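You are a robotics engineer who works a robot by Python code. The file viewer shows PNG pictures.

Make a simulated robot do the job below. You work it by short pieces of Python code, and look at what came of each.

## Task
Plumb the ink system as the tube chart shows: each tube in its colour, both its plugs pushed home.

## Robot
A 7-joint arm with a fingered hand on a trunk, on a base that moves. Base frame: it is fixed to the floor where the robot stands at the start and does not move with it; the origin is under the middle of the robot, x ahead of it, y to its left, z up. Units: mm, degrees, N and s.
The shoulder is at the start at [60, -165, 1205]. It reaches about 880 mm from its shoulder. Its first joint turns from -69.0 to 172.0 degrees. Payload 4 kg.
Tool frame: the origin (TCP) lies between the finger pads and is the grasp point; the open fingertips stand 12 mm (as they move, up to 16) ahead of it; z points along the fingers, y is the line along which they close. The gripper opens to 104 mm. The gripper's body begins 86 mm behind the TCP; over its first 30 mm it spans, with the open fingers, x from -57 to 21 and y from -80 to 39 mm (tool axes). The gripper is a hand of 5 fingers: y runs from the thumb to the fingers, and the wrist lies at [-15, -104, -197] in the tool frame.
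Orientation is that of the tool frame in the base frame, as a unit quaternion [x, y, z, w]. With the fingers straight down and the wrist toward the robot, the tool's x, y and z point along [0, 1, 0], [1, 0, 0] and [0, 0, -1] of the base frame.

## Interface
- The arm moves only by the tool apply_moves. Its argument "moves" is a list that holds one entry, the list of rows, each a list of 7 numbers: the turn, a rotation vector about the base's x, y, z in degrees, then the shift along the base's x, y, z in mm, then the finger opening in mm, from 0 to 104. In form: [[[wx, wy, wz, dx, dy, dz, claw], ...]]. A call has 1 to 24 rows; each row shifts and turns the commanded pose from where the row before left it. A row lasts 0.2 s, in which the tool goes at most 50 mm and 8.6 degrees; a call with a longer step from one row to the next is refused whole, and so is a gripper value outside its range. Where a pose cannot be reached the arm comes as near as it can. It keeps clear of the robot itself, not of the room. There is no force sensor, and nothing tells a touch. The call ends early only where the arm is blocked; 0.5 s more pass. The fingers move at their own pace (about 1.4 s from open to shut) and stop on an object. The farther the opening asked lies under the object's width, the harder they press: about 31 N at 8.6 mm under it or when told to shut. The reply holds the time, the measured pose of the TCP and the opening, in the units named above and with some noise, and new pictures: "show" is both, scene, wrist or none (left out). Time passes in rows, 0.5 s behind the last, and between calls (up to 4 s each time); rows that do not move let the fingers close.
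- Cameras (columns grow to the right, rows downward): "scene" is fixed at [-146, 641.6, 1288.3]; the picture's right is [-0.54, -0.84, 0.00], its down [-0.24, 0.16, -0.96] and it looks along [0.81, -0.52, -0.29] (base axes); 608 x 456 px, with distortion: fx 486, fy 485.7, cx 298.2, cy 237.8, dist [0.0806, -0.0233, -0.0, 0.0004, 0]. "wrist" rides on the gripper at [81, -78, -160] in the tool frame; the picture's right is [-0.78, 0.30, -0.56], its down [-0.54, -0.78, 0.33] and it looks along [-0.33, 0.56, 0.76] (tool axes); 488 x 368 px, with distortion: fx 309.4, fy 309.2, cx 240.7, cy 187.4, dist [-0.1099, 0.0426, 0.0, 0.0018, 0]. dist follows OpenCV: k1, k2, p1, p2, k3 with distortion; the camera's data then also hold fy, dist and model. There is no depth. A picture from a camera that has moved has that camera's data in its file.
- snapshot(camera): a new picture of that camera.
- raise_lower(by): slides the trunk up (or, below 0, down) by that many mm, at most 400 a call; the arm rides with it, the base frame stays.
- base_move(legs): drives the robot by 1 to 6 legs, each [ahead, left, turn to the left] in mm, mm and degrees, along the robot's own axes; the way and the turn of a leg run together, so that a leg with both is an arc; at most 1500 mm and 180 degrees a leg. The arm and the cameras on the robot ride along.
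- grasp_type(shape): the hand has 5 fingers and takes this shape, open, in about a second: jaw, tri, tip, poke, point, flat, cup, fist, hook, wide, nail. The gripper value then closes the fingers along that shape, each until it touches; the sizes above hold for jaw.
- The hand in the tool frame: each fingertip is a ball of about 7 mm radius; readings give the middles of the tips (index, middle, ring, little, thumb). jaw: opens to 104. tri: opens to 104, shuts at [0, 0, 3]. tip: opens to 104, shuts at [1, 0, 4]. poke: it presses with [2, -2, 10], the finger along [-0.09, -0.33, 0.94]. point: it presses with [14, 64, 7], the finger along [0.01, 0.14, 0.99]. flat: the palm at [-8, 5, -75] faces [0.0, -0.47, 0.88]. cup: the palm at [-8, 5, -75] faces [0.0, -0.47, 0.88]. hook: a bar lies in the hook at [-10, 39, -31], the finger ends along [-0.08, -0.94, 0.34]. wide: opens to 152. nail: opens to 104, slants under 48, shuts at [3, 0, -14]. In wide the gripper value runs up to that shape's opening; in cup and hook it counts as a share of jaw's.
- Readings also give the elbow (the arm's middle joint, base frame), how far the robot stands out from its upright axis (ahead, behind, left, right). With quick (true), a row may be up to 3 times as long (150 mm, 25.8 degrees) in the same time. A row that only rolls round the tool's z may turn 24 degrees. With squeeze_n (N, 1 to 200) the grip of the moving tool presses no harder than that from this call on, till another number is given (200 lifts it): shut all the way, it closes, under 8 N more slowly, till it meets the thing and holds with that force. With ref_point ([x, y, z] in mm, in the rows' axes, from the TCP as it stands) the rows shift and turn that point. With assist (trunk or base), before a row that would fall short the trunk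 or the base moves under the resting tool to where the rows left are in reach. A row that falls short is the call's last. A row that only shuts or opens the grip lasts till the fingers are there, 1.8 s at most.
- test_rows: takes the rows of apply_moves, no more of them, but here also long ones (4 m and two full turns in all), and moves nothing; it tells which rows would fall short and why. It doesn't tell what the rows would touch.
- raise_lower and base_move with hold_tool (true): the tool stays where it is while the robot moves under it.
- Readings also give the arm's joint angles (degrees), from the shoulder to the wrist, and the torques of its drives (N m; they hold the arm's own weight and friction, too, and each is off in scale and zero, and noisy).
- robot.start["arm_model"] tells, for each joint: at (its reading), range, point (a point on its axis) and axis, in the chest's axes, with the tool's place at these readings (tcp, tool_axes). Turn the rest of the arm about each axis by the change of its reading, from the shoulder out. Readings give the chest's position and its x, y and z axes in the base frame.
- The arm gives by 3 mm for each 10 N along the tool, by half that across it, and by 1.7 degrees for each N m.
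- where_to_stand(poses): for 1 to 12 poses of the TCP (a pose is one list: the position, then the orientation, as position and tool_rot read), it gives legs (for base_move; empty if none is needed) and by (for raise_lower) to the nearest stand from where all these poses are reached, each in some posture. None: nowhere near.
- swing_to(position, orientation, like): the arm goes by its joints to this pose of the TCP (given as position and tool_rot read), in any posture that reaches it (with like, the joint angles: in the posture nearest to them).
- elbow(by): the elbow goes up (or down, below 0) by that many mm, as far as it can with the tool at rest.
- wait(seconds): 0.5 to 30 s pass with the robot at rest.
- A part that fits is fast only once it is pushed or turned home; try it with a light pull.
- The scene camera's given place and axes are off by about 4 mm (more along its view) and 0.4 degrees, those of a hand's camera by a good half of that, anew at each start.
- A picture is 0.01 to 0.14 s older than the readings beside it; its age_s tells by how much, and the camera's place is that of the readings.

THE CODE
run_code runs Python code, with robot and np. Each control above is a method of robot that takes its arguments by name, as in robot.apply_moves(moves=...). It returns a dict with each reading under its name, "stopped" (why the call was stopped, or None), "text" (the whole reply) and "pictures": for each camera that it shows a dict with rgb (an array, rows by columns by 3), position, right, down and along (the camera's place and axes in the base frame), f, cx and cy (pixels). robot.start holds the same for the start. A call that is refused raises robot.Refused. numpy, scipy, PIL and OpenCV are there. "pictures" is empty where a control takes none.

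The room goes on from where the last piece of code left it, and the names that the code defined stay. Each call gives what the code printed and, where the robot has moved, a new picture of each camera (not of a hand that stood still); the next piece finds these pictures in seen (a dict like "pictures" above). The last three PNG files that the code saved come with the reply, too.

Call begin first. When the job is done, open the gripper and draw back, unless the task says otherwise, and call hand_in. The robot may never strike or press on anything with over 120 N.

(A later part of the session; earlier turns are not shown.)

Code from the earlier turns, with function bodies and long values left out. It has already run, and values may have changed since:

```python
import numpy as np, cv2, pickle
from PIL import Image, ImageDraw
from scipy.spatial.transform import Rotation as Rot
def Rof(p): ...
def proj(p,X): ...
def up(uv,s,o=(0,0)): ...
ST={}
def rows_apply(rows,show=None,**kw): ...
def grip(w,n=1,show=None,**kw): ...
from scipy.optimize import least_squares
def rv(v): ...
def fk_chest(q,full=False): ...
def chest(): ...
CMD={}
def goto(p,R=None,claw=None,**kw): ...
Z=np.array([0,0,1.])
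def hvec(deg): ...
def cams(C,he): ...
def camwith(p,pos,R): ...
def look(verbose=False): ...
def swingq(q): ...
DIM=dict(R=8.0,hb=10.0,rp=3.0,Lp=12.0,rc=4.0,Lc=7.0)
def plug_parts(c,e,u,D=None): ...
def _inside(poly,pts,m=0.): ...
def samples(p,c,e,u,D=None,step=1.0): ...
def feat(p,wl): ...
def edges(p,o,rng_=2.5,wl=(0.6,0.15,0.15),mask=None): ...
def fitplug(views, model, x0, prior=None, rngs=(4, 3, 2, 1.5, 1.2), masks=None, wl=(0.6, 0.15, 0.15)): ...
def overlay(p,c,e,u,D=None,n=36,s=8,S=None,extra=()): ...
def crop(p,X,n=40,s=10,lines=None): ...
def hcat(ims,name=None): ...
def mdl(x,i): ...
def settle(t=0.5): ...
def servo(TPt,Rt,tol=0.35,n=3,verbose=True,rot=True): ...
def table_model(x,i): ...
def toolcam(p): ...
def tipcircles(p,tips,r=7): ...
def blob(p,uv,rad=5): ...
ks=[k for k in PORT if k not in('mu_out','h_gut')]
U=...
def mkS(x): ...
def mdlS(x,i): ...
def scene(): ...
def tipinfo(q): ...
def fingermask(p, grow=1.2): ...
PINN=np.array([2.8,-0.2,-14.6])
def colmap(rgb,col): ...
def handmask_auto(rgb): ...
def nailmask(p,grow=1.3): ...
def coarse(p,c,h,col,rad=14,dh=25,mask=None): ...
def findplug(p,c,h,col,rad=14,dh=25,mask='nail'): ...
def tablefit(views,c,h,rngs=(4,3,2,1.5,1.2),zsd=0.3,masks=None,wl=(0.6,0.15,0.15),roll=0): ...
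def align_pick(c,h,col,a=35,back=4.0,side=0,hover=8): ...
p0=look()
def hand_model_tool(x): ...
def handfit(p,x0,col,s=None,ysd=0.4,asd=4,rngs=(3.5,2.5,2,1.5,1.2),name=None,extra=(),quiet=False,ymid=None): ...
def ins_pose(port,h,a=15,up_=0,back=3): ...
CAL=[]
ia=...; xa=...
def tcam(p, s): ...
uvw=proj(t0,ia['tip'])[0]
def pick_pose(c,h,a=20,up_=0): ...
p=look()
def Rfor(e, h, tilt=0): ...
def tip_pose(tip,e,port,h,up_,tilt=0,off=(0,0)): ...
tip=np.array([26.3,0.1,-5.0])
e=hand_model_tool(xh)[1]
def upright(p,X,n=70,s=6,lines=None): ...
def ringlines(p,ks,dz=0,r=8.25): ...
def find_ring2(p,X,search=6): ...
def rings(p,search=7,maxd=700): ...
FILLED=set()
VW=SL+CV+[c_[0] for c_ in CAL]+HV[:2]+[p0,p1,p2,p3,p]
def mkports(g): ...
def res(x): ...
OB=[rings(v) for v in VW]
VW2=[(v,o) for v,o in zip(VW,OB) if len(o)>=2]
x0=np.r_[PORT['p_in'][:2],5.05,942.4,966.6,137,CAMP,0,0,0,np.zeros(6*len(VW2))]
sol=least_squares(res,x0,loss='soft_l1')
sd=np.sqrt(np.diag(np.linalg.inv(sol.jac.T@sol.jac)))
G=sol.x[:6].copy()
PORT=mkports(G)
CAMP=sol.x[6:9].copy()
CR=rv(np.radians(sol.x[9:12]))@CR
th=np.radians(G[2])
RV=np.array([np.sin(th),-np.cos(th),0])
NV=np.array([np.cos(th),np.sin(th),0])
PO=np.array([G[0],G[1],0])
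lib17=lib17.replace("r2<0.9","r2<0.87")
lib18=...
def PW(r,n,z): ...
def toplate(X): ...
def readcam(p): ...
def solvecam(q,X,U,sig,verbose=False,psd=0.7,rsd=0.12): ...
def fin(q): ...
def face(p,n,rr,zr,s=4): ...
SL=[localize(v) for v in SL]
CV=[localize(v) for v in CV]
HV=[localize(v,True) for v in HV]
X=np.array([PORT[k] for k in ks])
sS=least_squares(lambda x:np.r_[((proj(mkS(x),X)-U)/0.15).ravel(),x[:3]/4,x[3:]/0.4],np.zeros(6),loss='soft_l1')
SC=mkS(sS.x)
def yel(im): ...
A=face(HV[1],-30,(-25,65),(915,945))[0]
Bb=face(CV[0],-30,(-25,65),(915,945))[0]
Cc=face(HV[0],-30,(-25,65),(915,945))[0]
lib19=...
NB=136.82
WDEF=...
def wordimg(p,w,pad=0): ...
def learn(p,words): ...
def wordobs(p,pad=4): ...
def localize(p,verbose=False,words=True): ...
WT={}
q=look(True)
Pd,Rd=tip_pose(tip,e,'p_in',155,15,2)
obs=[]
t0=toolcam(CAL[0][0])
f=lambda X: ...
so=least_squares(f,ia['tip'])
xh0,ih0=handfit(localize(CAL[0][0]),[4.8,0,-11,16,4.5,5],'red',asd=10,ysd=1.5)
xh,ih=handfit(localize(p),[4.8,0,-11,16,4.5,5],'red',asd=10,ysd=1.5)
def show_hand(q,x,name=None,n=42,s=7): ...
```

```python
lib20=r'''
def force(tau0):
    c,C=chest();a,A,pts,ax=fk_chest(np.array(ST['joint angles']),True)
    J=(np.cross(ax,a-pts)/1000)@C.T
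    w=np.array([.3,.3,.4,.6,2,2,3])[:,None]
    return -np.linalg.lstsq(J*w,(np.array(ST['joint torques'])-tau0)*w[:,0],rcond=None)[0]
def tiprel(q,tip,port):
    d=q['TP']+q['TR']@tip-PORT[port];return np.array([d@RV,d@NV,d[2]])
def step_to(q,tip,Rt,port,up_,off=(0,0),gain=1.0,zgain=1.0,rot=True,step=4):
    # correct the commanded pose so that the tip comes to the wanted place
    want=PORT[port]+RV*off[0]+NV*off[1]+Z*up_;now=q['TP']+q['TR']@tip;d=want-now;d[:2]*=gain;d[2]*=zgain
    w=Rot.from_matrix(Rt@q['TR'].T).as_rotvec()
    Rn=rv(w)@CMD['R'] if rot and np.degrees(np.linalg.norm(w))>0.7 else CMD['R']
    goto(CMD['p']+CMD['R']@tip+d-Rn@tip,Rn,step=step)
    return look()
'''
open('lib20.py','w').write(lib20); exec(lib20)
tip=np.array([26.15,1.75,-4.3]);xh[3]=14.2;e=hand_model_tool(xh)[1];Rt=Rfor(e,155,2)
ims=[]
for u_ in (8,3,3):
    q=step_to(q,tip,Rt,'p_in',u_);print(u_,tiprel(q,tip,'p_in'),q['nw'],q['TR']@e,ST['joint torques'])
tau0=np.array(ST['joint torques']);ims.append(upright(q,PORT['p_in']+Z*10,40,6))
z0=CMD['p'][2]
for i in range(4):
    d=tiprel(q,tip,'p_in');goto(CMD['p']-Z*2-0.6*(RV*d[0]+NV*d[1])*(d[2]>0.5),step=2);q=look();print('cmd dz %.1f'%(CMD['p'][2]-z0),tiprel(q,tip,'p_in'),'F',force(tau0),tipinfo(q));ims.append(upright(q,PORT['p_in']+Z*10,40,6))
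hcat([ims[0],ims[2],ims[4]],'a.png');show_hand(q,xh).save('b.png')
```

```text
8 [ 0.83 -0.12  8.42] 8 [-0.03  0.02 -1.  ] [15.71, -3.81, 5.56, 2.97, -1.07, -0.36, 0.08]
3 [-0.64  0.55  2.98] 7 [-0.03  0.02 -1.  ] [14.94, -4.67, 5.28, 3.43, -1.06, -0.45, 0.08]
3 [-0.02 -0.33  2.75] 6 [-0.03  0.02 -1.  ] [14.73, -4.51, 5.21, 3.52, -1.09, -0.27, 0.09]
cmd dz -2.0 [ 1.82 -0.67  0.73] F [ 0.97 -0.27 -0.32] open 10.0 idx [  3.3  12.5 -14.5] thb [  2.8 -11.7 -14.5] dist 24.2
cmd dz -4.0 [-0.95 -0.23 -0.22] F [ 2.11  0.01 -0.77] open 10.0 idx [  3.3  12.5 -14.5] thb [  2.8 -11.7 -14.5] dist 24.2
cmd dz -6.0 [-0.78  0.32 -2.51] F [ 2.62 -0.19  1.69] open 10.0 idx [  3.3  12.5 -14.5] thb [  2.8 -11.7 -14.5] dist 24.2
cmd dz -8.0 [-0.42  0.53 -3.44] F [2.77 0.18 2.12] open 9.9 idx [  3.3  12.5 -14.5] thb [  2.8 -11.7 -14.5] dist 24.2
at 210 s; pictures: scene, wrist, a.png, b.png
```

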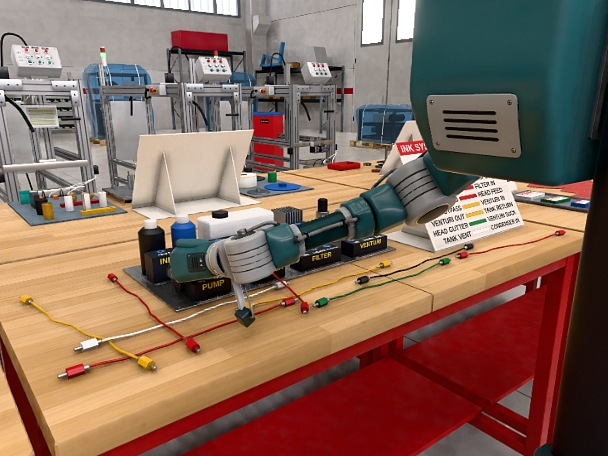

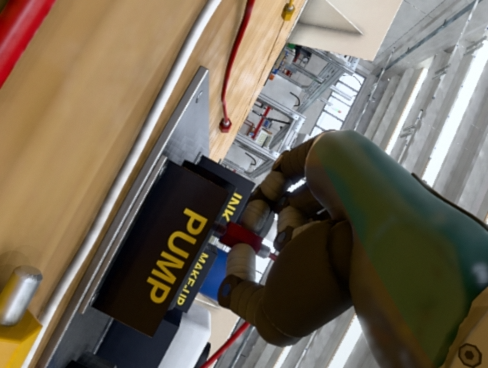

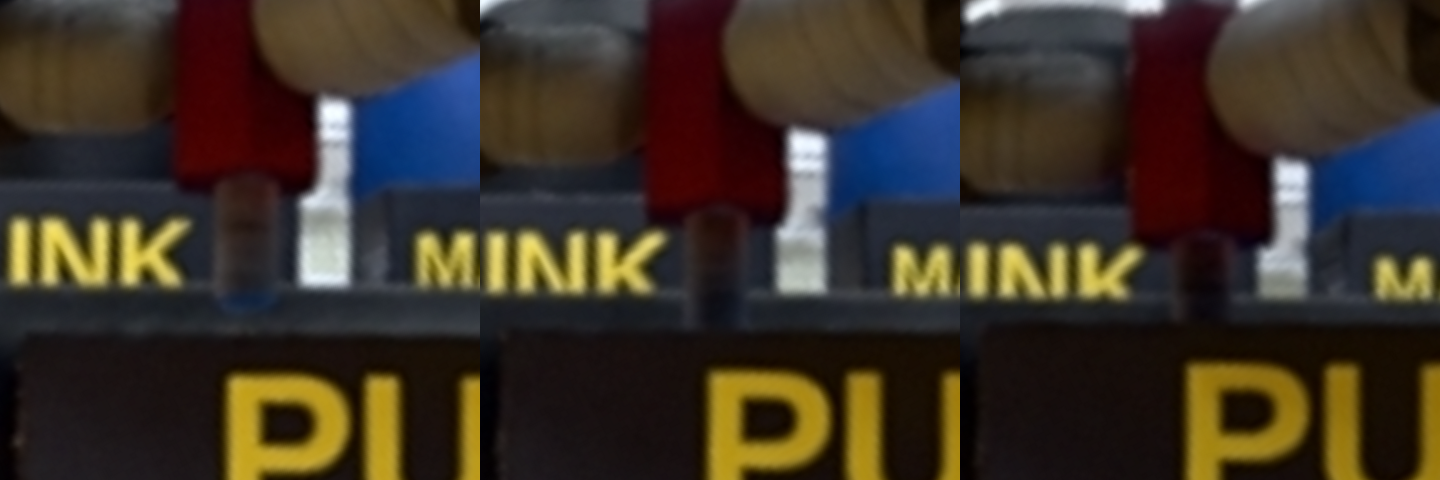

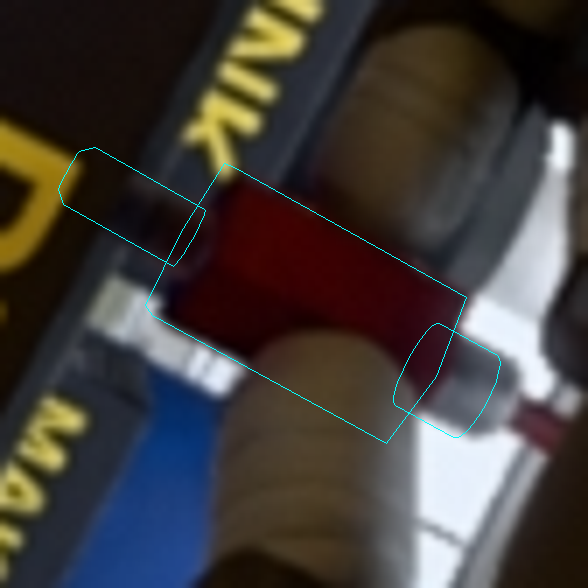

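```python
grip(0,4,squeeze_n=24);q=look();print(tiprel(q,tip,'p_in'),'F',force(tau0),tipinfo(q));ims=[show_hand(q,xh,s=5)];up_ims=[upright(q,PORT['p_in']+Z*10,40,5)]
for i in range(3):
    goto(CMD['p']-Z*2,step=2);q=look();print('cmd dz %.1f'%(CMD['p'][2]-z0),tiprel(q,tip,'p_in'),'F',force(tau0),tipinfo(q),q['nw']);ims.append(show_hand(q,xh,s=5));up_ims.append(upright(q,PORT['p_in']+Z*10,40,5))
hcat(ims,'a.png');hcat(up_ims,'b.png')
```

```text
[-0.31  0.73 -4.27] F [ 2.89 -0.22  0.57] open 9.3 idx [  3.8  12.1 -13.3] thb [  1.6 -11.6 -15.1] dist 23.9
cmd dz -10.0 [-0.53  0.47 -5.22] F [ 2.03 -0.84  3.56] open 9.4 idx [  3.5  13.1 -14.3] thb [  1.6 -11.6 -15.1] dist 24.8 3
cmd dz -12.0 [-0.37  0.94 -6.68] F [ 1.26 -1.66  5.07] open 9.3 idx [  3.5  13.1 -14.3] thb [  1.6 -11.6 -15.1] dist 24.8 3
cmd dz -14.0 [-0.74  1.06 -7.28] F [ 0.22 -3.2   8.41] open 9.3 idx [  3.5  13.1 -14.3] thb [  1.6 -11.6 -15.1] dist 24.8 3
at 213 s; pictures: scene, wrist, a.png, b.png
```

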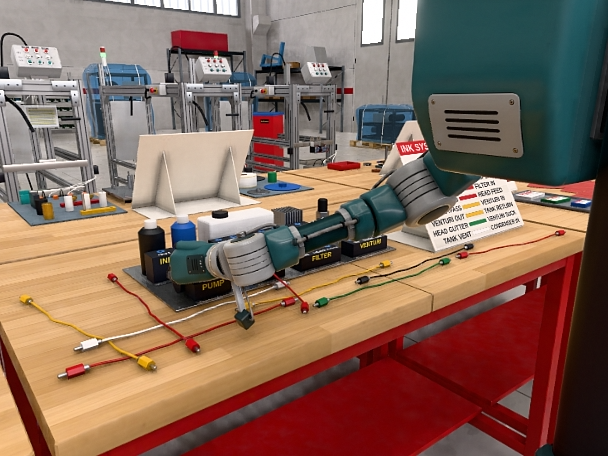

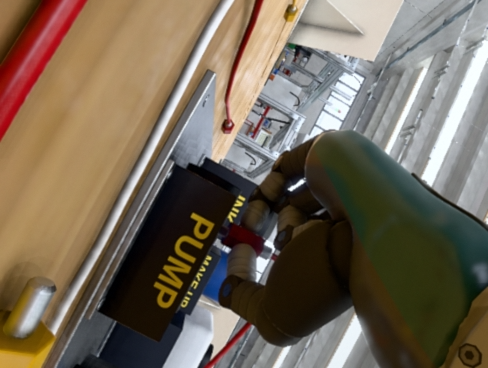

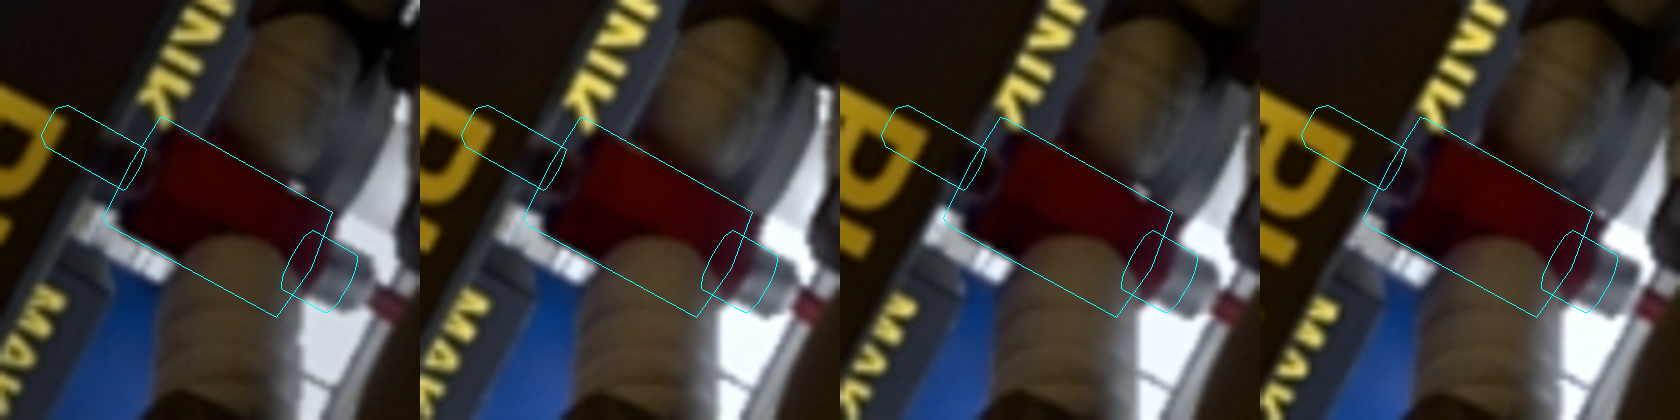

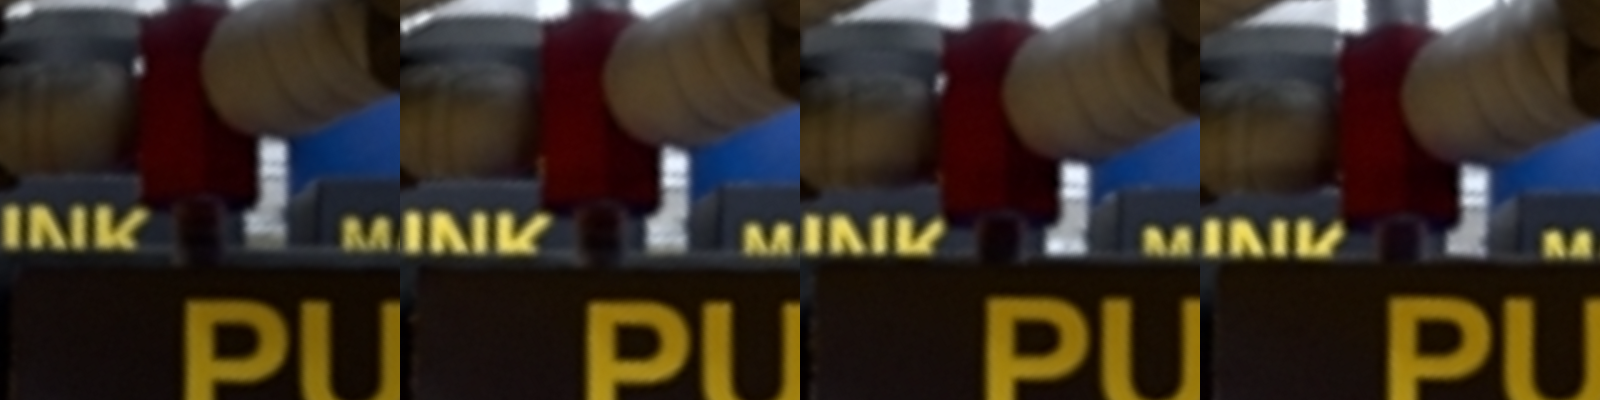

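```python
lib21=r'''
def homeview(q,port,n=42,s=5,u=None):
    c=PORT[port]+Z*DIM['hb'];u=NV if u is None else u
    o,polys=samples(q,c,-Z,u);L=[(np.vstack([a,a[:1]]),(0,255,255)) for a in (polys[0],polys[2])]
    return upright(q,PORT[port]+Z*14,n,s,L)
def push(dz,tip,dtilt=0,lat=(0,0),step=2):
    yw=CMD['R'][:,1].copy();yw[2]=0;yw/=np.linalg.norm(yw)
    Rn=rv(yw*np.radians(dtilt))@CMD['R'];piv=tip*0.5+PINN*0.5
    goto(CMD['p']+CMD['R']@piv-Z*dz+RV*lat[0]+NV*lat[1]-Rn@piv,Rn,step=step)
'''
open('lib21.py','w').write(lib21); exec(lib21)
ims=[homeview(q,'p_in',u=q['TR'][:,1])]
for i in range(3):
    push(2.5,tip,0.4);q=look();print('cmd dz %.1f'%(CMD['p'][2]-z0),tiprel(q,tip,'p_in'),'F',force(tau0),tipinfo(q),q['nw'],'cam z %.1f'%q['position'][2],q['TR']@e);ims.append(homeview(q,'p_in',u=q['TR'][:,1]))
hcat(ims,'a.png');show_hand(q,xh,s=6).save('b.png')
```

```text
cmd dz -16.6 [-1.07  0.59 -8.52] F [ 0.4  -2.71 10.37] open 9.3 idx [  3.5  13.1 -14.3] thb [  1.6 -11.6 -15.1] dist 24.8 3 cam z 930.7 [-0.04  0.02 -1.  ]
cmd dz -19.2 [ -1.17   0.34 -10.82] F [ 2.11 -1.52 12.07] open 9.3 idx [  3.5  13.1 -14.3] thb [  1.7 -11.8 -15.4] dist 25.0 3 cam z 928.4 [-0.04  0.02 -1.  ]
cmd dz -21.8 [ -0.87  -0.17 -13.39] F [ 1.66 -1.59  8.77] open 9.3 idx [  3.5  13.1 -14.3] thb [  2.1 -12.1 -15.4] dist 25.3 3 cam z 927.5 [-0.05  0.02 -1.  ]
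at 216 s; pictures: scene, wrist, a.png, b.png
```

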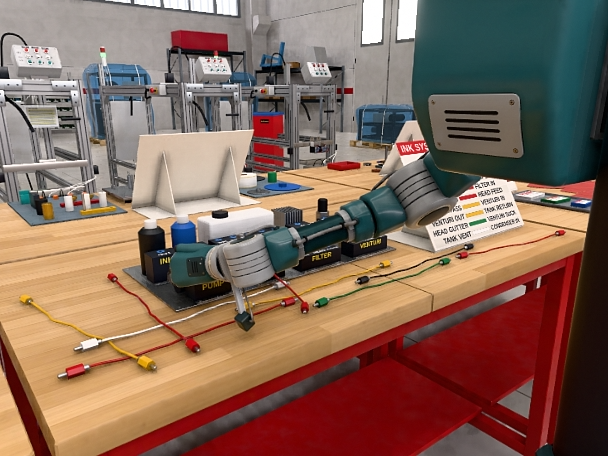

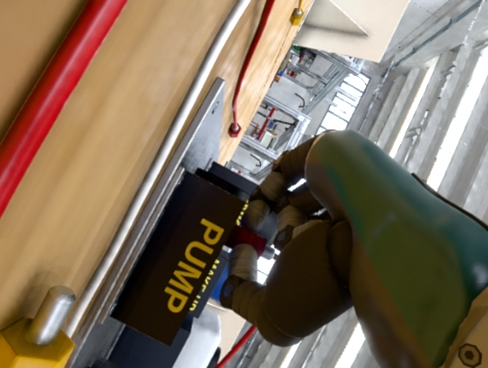

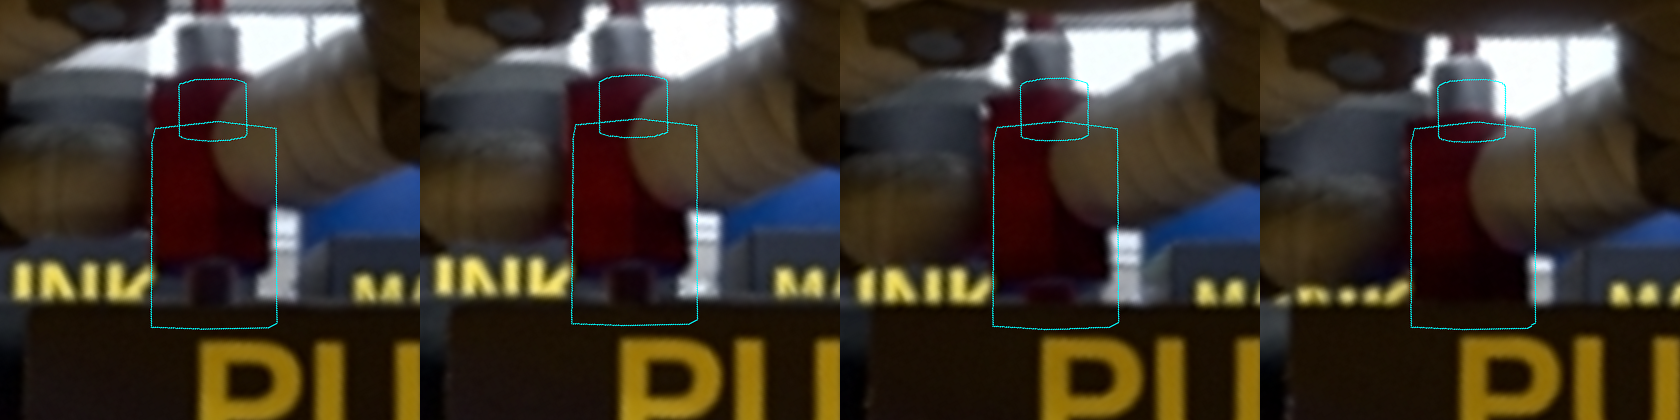

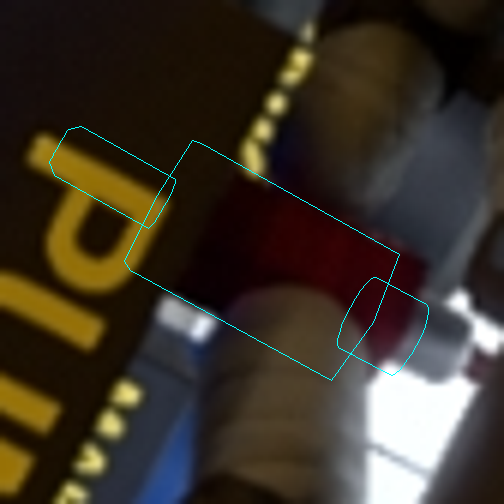

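```python
ims=[]
for i in range(3):
    push(2.0,tip,0.3,(0.6 if i==0 else 0,0));q=look();print('cmd dz %.1f'%(CMD['p'][2]-z0),tiprel(q,tip,'p_in'),'F',force(tau0),tipinfo(q),q['nw'],'cam z %.1f'%q['position'][2],q['TR']@e);ims.append(homeview(q,'p_in',u=q['TR'][:,1]))
hcat(ims+[show_hand(q,xh,s=5)],'a.png')
```

```text
cmd dz -23.8 [ -0.92  -0.58 -14.63] F [ 1.03 -1.11  9.44] open 9.3 idx [  3.5  13.1 -14.3] thb [  2.1 -12.1 -15.4] dist 25.3 3 cam z 927.2 [-0.05  0.03 -1.  ]
cmd dz -25.9 [ -0.93  -0.72 -14.77] F [ 1.5  -1.08 12.09] open 9.3 idx [  3.5  13.1 -14.3] thb [  2.1 -12.1 -15.4] dist 25.3 3 cam z 927.8 [-0.06  0.03 -1.  ]
cmd dz -28.0 [ -1.14  -0.55 -16.12] F [-0.38 -2.41 14.28] open 9.1 idx [  4.7  11.7 -12.8] thb [  0.4 -11.8 -15.4] dist 24.0 3 cam z 926.0 [-0.05  0.03 -1.  ]
at 218 s; pictures: scene, wrist, a.png
```

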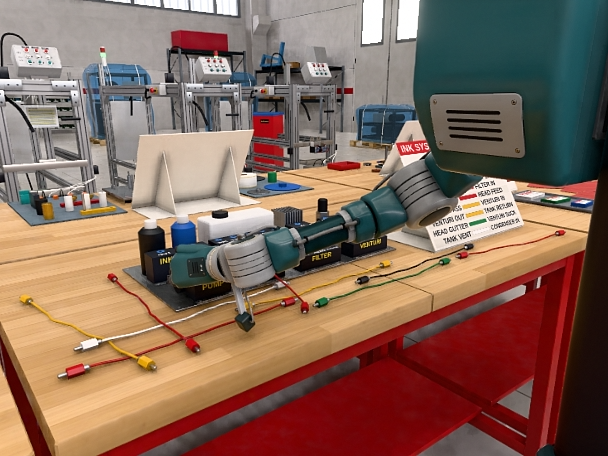

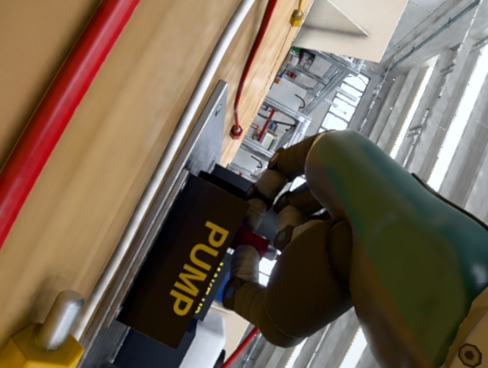

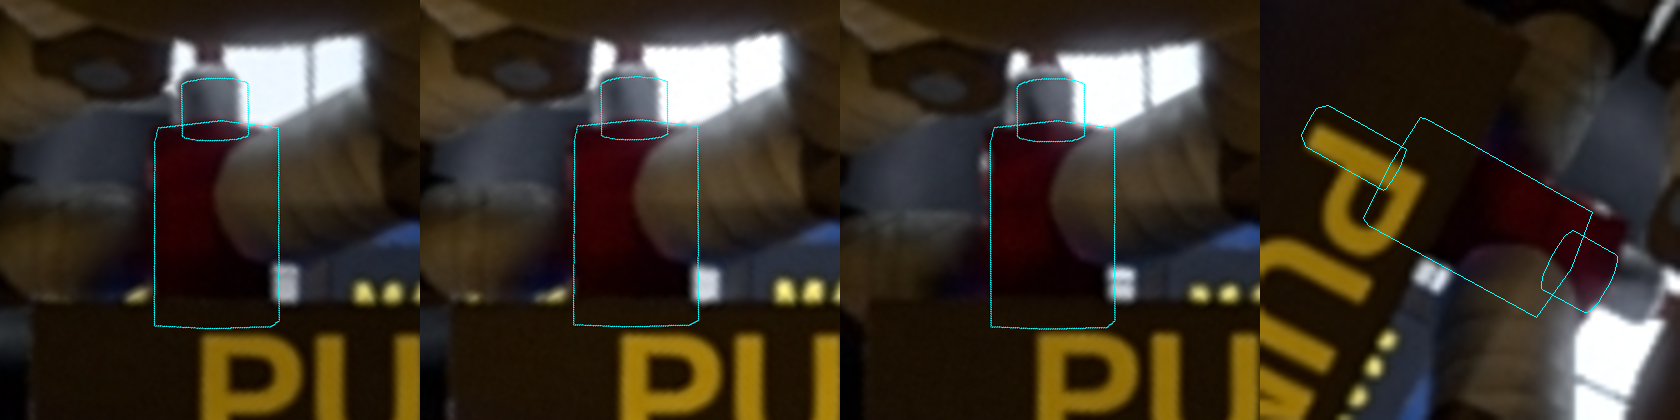

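```python
ims=[]
for dz in (-8,-6):
    push(dz,tip,step=3);q=look();print('cmd dz %.1f'%(CMD['p'][2]-z0),tiprel(q,tip,'p_in'),'F',force(tau0),tipinfo(q),q['nw']);ims.append(homeview(q,'p_in',u=q['TR'][:,1]))
push(4,tip,step=3)
rows_apply([[0]*6+[w] for w in (10,16,21,24,24)]);q=look();print(tiprel(q,tip,'p_in'),tipinfo(q));ims.append(homeview(q,'p_in',u=q['TR'][:,1]))
FILLED.add('p_in')
goto(CMD['p']+hvec(155)*22+Z*8,step=6);q=look();ims.append(homeview(q,'p_in',u=q['TR'][:,1]))
hcat(ims,'a.png')
```

```text
cmd dz -20.0 [ -1.15  -0.39 -15.57] F [2.47 1.64 0.21] open 9.0 idx [  4.7  11.7 -12.8] thb [  0.4 -12.3 -14.9] dist 24.5 3
cmd dz -14.0 [ -0.03   0.24 -12.81] F [ 1.84  2.02 -7.58] open 9.4 idx [  3.   12.5 -13.4] thb [  2.7 -12.4 -15.3] dist 25.0 3
[ -0.36   0.88 -14.04] open 24.6 idx [  1.9  19.9 -14.5] thb [  2.  -20.7 -14.9] dist 40.6
at 224 s; pictures: scene, wrist, a.png
```

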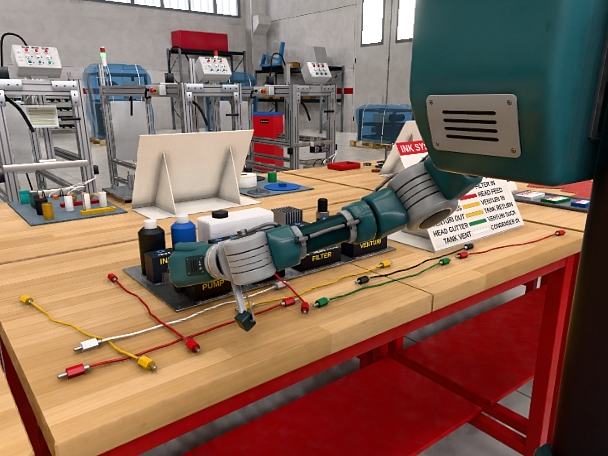

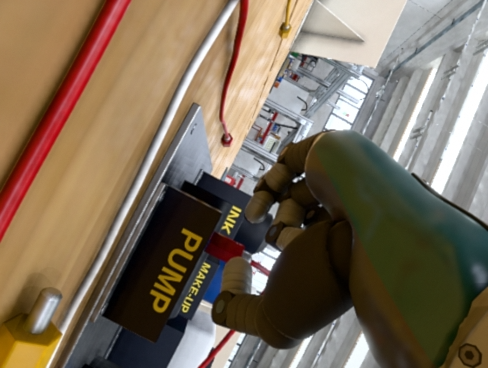

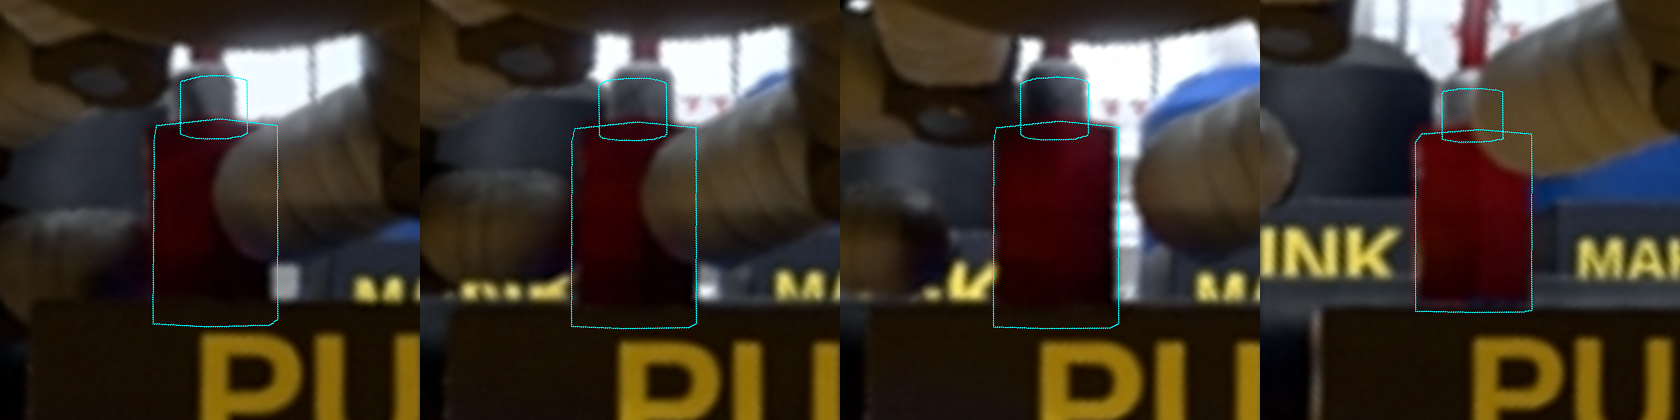

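```python
print(q['position'])
goto(CMD['p']+Z*(943-q['position'][2])+hvec(155)*5,step=6);q=look(True);print(q['position'])
a=homeview(q,'p_in',n=30,s=12,u=q['TR'][:,1]);b=upright(q,PORT['p_in']+Z*14,30,12)
b=Image.fromarray((255*(np.array(b)/255.)**0.6).astype('u1'))
hcat([a,b],'a.png')
```

```text
[517.36 330.23 938.01]
rings [] words {'PUMP': 3, 'MAKEUP': 3, 'INK': 2} corr [-0.32 -1.04 -0.33 -0.01  0.03 -0.09] res 0.17 sd [0.38 0.08 0.07]
[512.34 332.54 942.34]
at 225 s; pictures: scene, wrist, a.png
```

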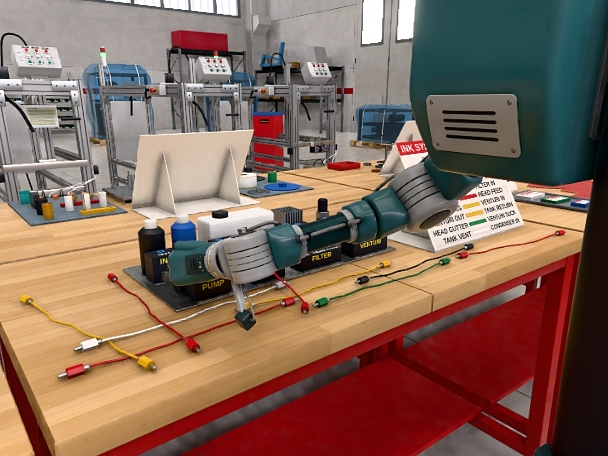

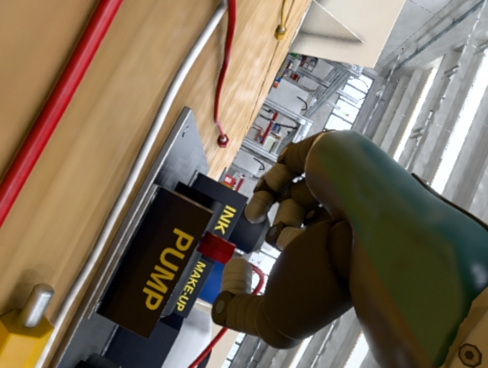

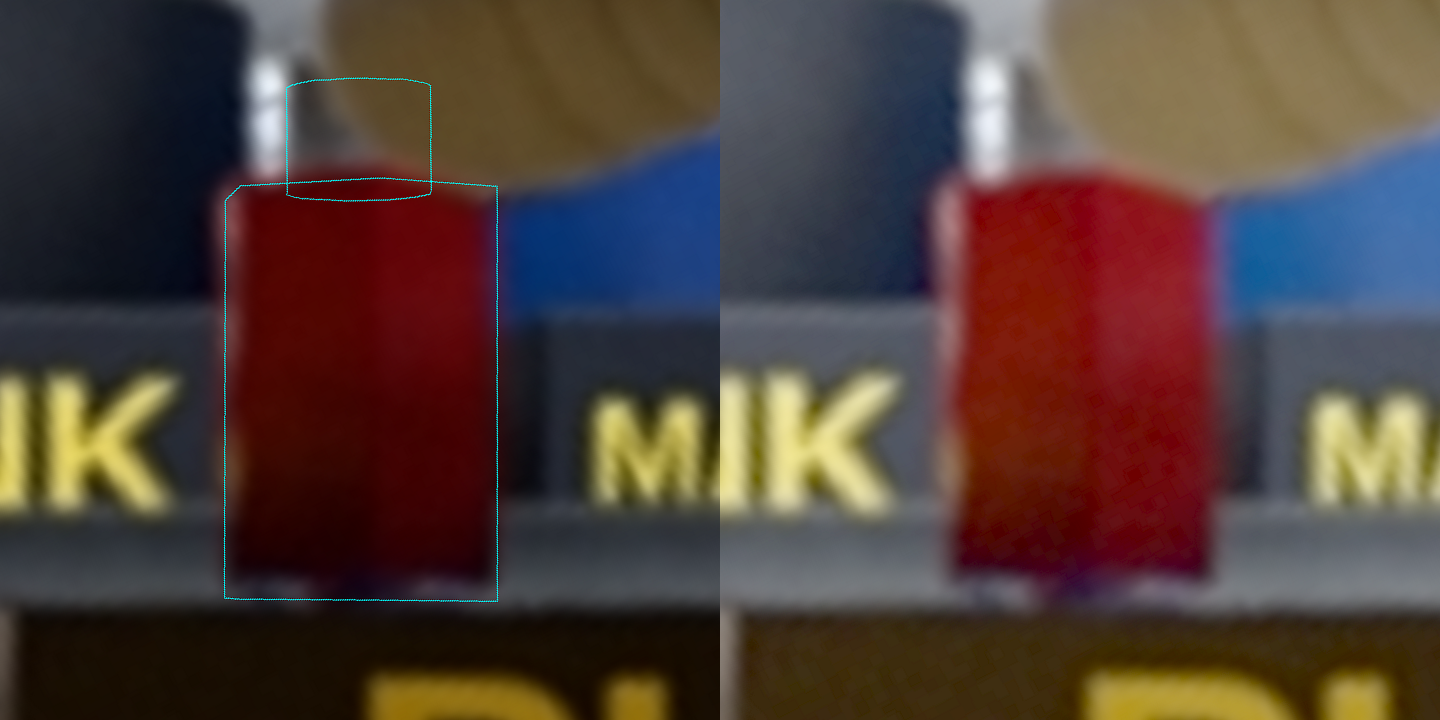

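```python
qA=q
Rt2=Rfor(e,155,4)
P_=PORT['p_in']+Z*(1+11+3.5)-Rt2@(PINN+[1,0.3,4.0])
goto(CMD['p']+(P_-q['TP'])+hvec(155)*10,rv(Rot.from_matrix(Rt2@q['TR'].T).as_rotvec())@CMD['R'],step=6);q=look()
goto(CMD['p']+(P_-q['TP']),step=5);q=look();print(P_-q['TP']);tau0=np.array(ST['joint torques'])
rows_apply([[0]*6+[w] for w in (18,12,6,0,0,0)],squeeze_n=31);q=look();print(tipinfo(q));ims=[homeview(q,'p_in',u=q['TR'][:,1])];z0=CMD['p'][2];T0_=q['TP'].copy()
for i in range(3):
    push(5.5,tip,0.0);q=look();print('cmd dz %.1f'%(CMD['p'][2]-z0),q['TP']-T0_,'F',force(tau0),tipinfo(q),q['nw'],'cam z %.1f'%q['position'][2]);ims.append(homeview(q,'p_in',u=q['TR'][:,1]))
hcat(ims,'a.png')
```

```text
[ 1.54  0.82 -0.18]
open 11.9 idx [  2.5  13.8 -13.6] thb [  3.1 -13.2 -15.4] dist 27.1
cmd dz -5.5 [-0.14  1.06 -4.31] F [-2.67  1.73  2.66] open 11.2 idx [  2.8  11.5 -14.7] thb [  2.1 -13.4 -16.1] dist 24.9 3 cam z 933.1
cmd dz -11.0 [-0.24  1.24 -8.9 ] F [-4.66  2.97  4.4 ] open 11.3 idx [  2.8  11.5 -14.7] thb [  2.1 -13.4 -16.1] dist 24.9 3 cam z 928.2
cmd dz -16.5 [ -0.11   1.5  -12.01] F [-6.66  0.99  8.14] open 11.1 idx [  2.8  11.5 -14.7] thb [  2.1 -13.4 -16.1] dist 24.9 3 cam z 925.0
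at 231 s; pictures: scene, wrist, a.png
```

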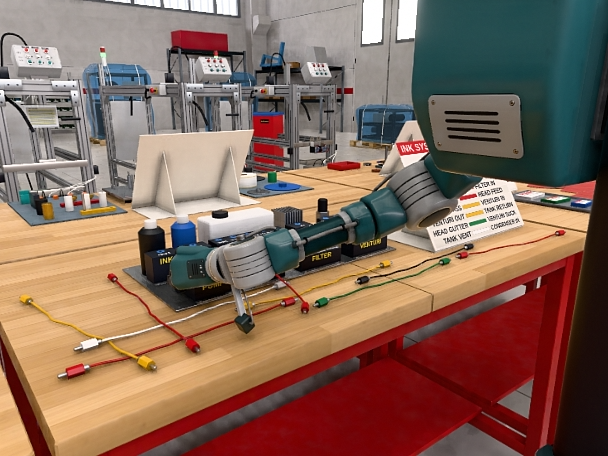

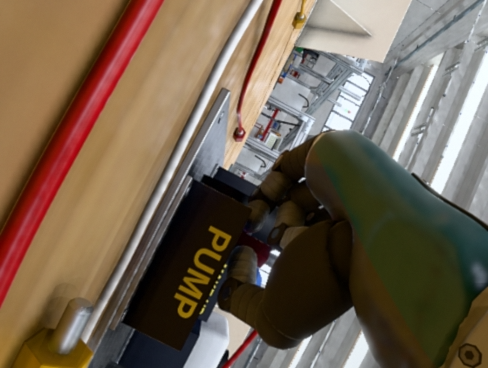

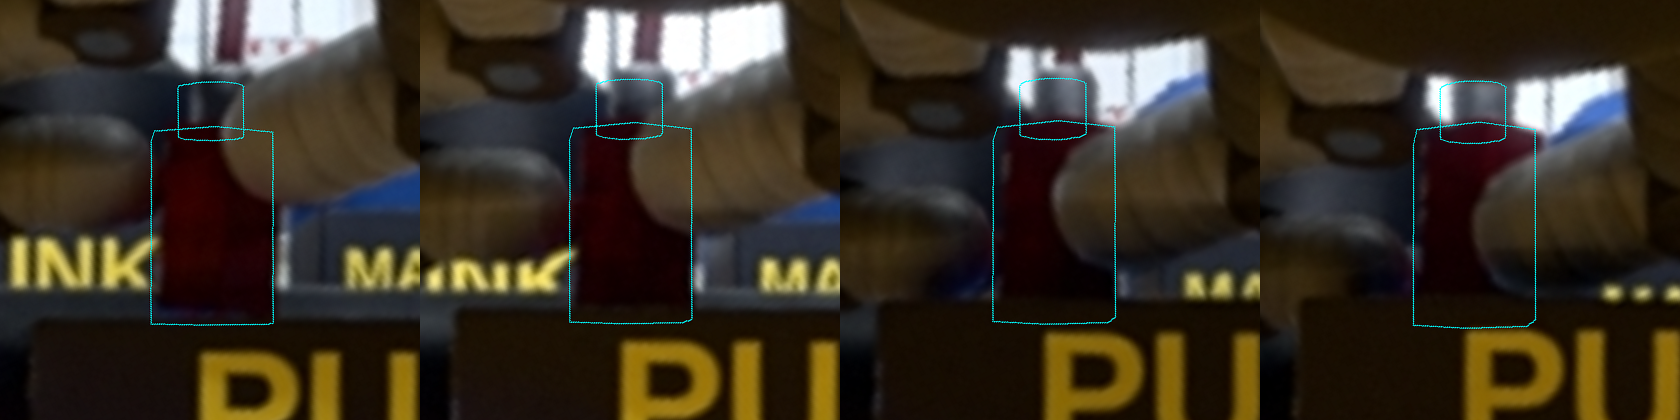

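```python
push(-4,tip,step=3)
rows_apply([[0]*6+[w] for w in (10,16,21,24,24)]);q=look()
P_=PORT['p_in']+Z*(1+22.2+7.5)-Rt2@(PINN+[0,0.3,0.5])
goto(CMD['p']+(P_-q['TP']),step=6);q=look()
goto(CMD['p']+(P_-q['TP']),step=5);q=look();print(P_-q['TP']);tau0=np.array(ST['joint torques'])
rows_apply([[0]*6+[w] for w in (18,12,6,0,0,0)],squeeze_n=15);q=look();print(tipinfo(q));ims=[homeview(q,'p_in',u=q['TR'][:,1])];z0=CMD['p'][2];T0_=q['TP'].copy()
for i in range(3):
    push(5.5,tip,0.0);q=look();print('cmd dz %.1f'%(CMD['p'][2]-z0),q['TP']-T0_,'F',force(tau0),tipinfo(q),q['nw'],'cam z %.1f'%q['position'][2]);ims.append(homeview(q,'p_in',u=q['TR'][:,1]))
hcat(ims,'a.png')
```

```text
[ 0.67  0.34 -0.26]
open 3.4 idx [  4.    7.4 -14.3] thb [  2.5  -8.9 -16.3] dist 16.5
cmd dz -5.5 [ 0.89  0.2  -1.68] F [-0.33  0.93  8.54] open 3.4 idx [  4.    7.4 -14.3] thb [  1.5  -9.1 -16.3] dist 16.8 8 cam z 946.8
cmd dz -11.0 [ 1.52  0.34 -2.84] F [-0.94  1.81 15.57] open 3.4 idx [  4.    7.4 -14.3] thb [  0.7  -8.1 -15.5] dist 15.9 8 cam z 945.2
cmd dz -16.5 [ 1.23  0.75 -3.05] F [-0.72  0.48 24.79] open 3.7 idx [  4.    7.4 -14.3] thb [  1.5  -8.2 -17.7] dist 16.2 8 cam z 944.1
at 241 s; pictures: scene, wrist, a.png
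```

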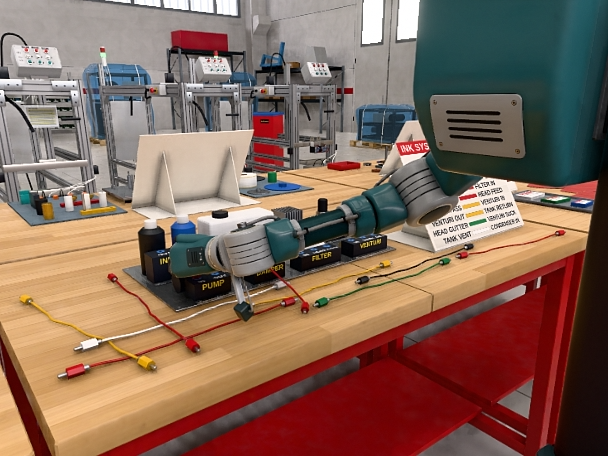

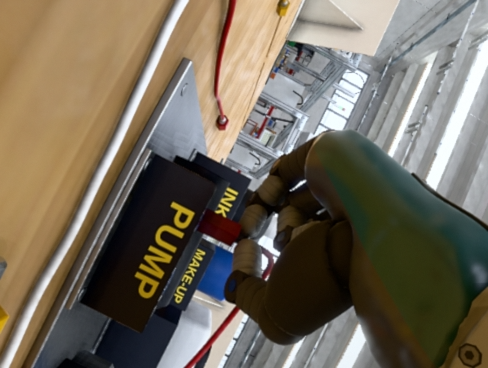

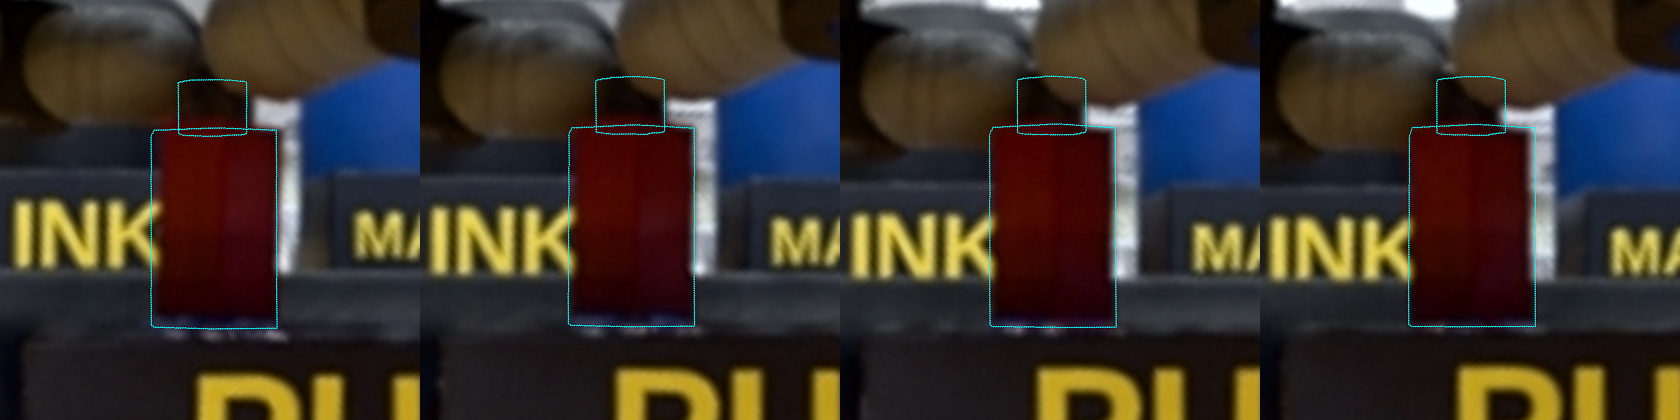

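```python
push(-14,tip,step=5)
rows_apply([[0]*6+[w] for w in (10,16,21,24,24)])
goto(CMD['p']+hvec(155)*25-Z*3,step=6);q=look(True);print(q['position'])
hcat([homeview(qA,'p_in',n=30,s=12,u=q['TR'][:,1]),homeview(q,'p_in',n=30,s=12,u=q['TR'][:,1])],'a.png')
```

```text
rings [] words {'PUMP': 3, 'MAKEUP': 3, 'INK': 2} corr [ 0.4   0.57  0.19 -0.04 -0.03  0.03] res 0.09 sd [0.35 0.08 0.06]
[516.4  331.37 944.87]
at 246 s; pictures: scene, wrist, a.png
```

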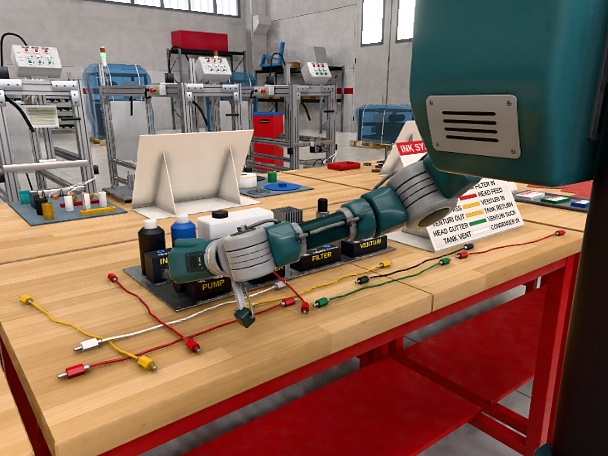

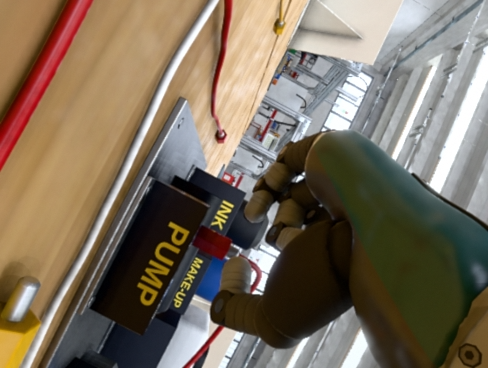

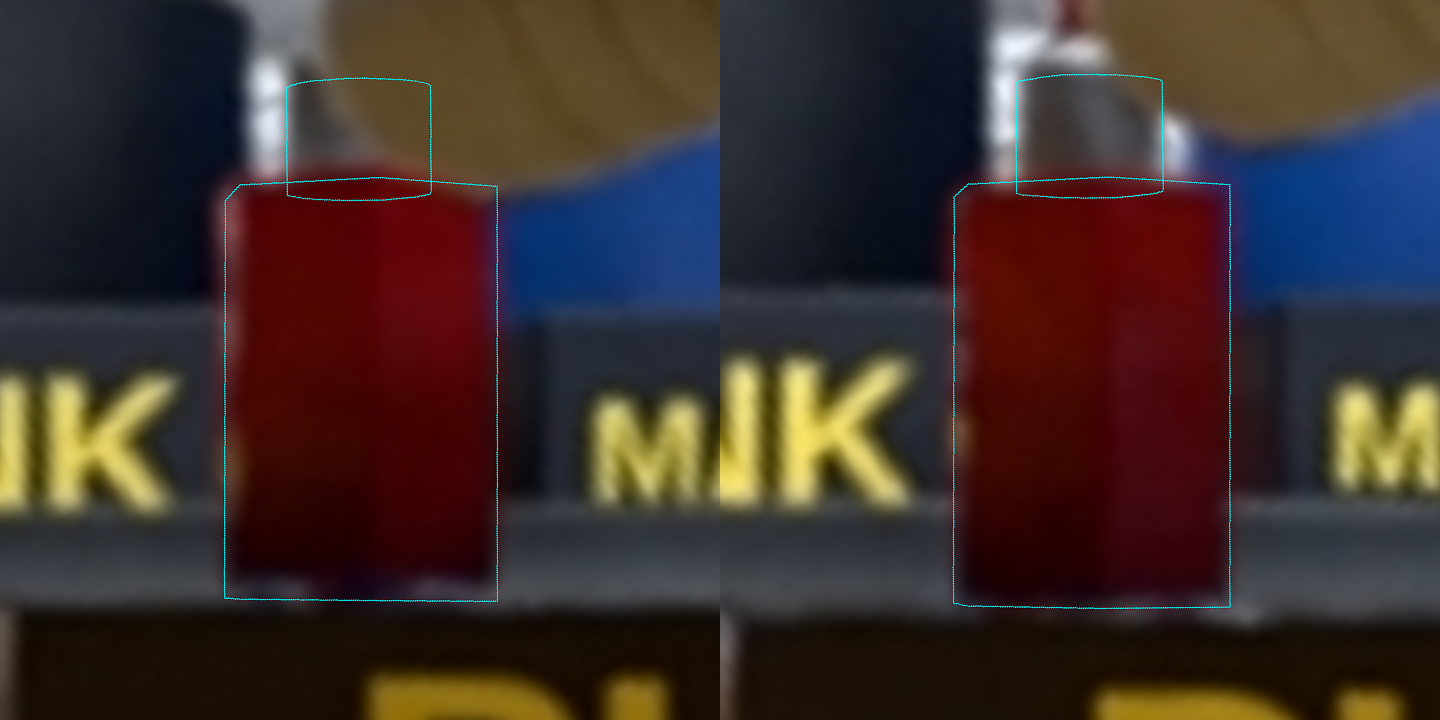

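```python
lib22=r'''
def open_to(w=24): rows_apply([[0]*6+[x] for x in (10,16,min(21,w),w,w)])
def shoulder_press(port,h,gap=1.0,fmax=30,tilt=4,nmax=6,w=24,verbose=True,e_=None):
    a=np.radians(14);e_=np.array([np.cos(a),0,np.sin(a)])
    Rt=Rfor(e_,h,tilt);P_=PORT[port]+Z*(gap+22.2+7.5)-Rt@(PINN+[0,0.3,0.5])
    q=look();d=P_-q['TP']
    wv=Rot.from_matrix(Rt@q['TR'].T).as_rotvec()
    if np.linalg.norm(d[:2])>6: goto(CMD['p']+Z*d[2],rv(wv)@CMD['R'],step=6);q=look();d=P_-q['TP'];wv*=0
    goto(CMD['p']+d,rv(wv)@CMD['R'],step=6);q=look()
    for i in range(2):
        d=P_-q['TP']
        if np.linalg.norm(d)<1.0: break
        goto(CMD['p']+d,step=5);q=look()
    tau0=np.array(ST['joint torques'])
    rows_apply([[0]*6+[x] for x in (18,12,6,0,0,0)],squeeze_n=15);q=look();ims=[homeview(q,port,u=q['TR'][:,1])];z0=CMD['p'][2];T0_=q['TP'].copy()
    if verbose: print(' press: e',P_-q['TP'],tipinfo(q))
    F=np.zeros(3)
    for i in range(nmax):
        d=q['TP']-T0_
        goto(CMD['p']-Z*min(7,max(2.5,(fmax-F[2])*0.55)),step=2.5);q=look();F=force(tau0)
        if verbose: print('  cmd dz %.1f'%(CMD['p'][2]-z0),q['TP']-T0_,'F',F,'nw',q['nw'])
        if F[2]>fmax-2 or (q['TP']-T0_)[2]<-(gap+6): break
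    ims.append(homeview(q,port,u=q['TR'][:,1]))
    goto(CMD['p']+Z*((q['TP']-T0_)[2]-(CMD['p'][2]-z0)+1),step=5)
    open_to(w)
    return ims
'''
open('lib22.py','w').write(lib22); exec(lib22)
qB=q
ims=shoulder_press('p_in',155,0.4,35)
goto(CMD['p']+hvec(155)*25-Z*2,step=6);q=look(True);print(q['position'])
hcat([homeview(qB,'p_in',n=30,s=10,u=q['TR'][:,1]),homeview(q,'p_in',n=30,s=10,u=q['TR'][:,1]),ims[1]],'a.png')
```

```text
press: e [ 0.49 -0.01 -0.39] open 2.9 idx [  4.9   8.2 -13.8] thb [  2.9  -9.1 -16. ] dist 17.6
  cmd dz -7.0 [-0.26  0.66 -1.82] F [-1.69 -0.17 10.62] nw 6
  cmd dz -14.0 [ 0.05  0.94 -2.28] F [-1.91 -0.51 22.99] nw 6
  cmd dz -20.6 [ 0.04  1.17 -2.59] F [ 0.1  -1.96 34.4 ] nw 4
rings [] words {'PUMP': 3, 'MAKEUP': 3, 'INK': 2} corr [-0.69  0.22 -0.92 -0.18 -0.05  0.03] res 0.28 sd [0.4  0.1  0.07]
[516.89 333.87 940.66]
at 259 s; pictures: scene, wrist, a.png
```

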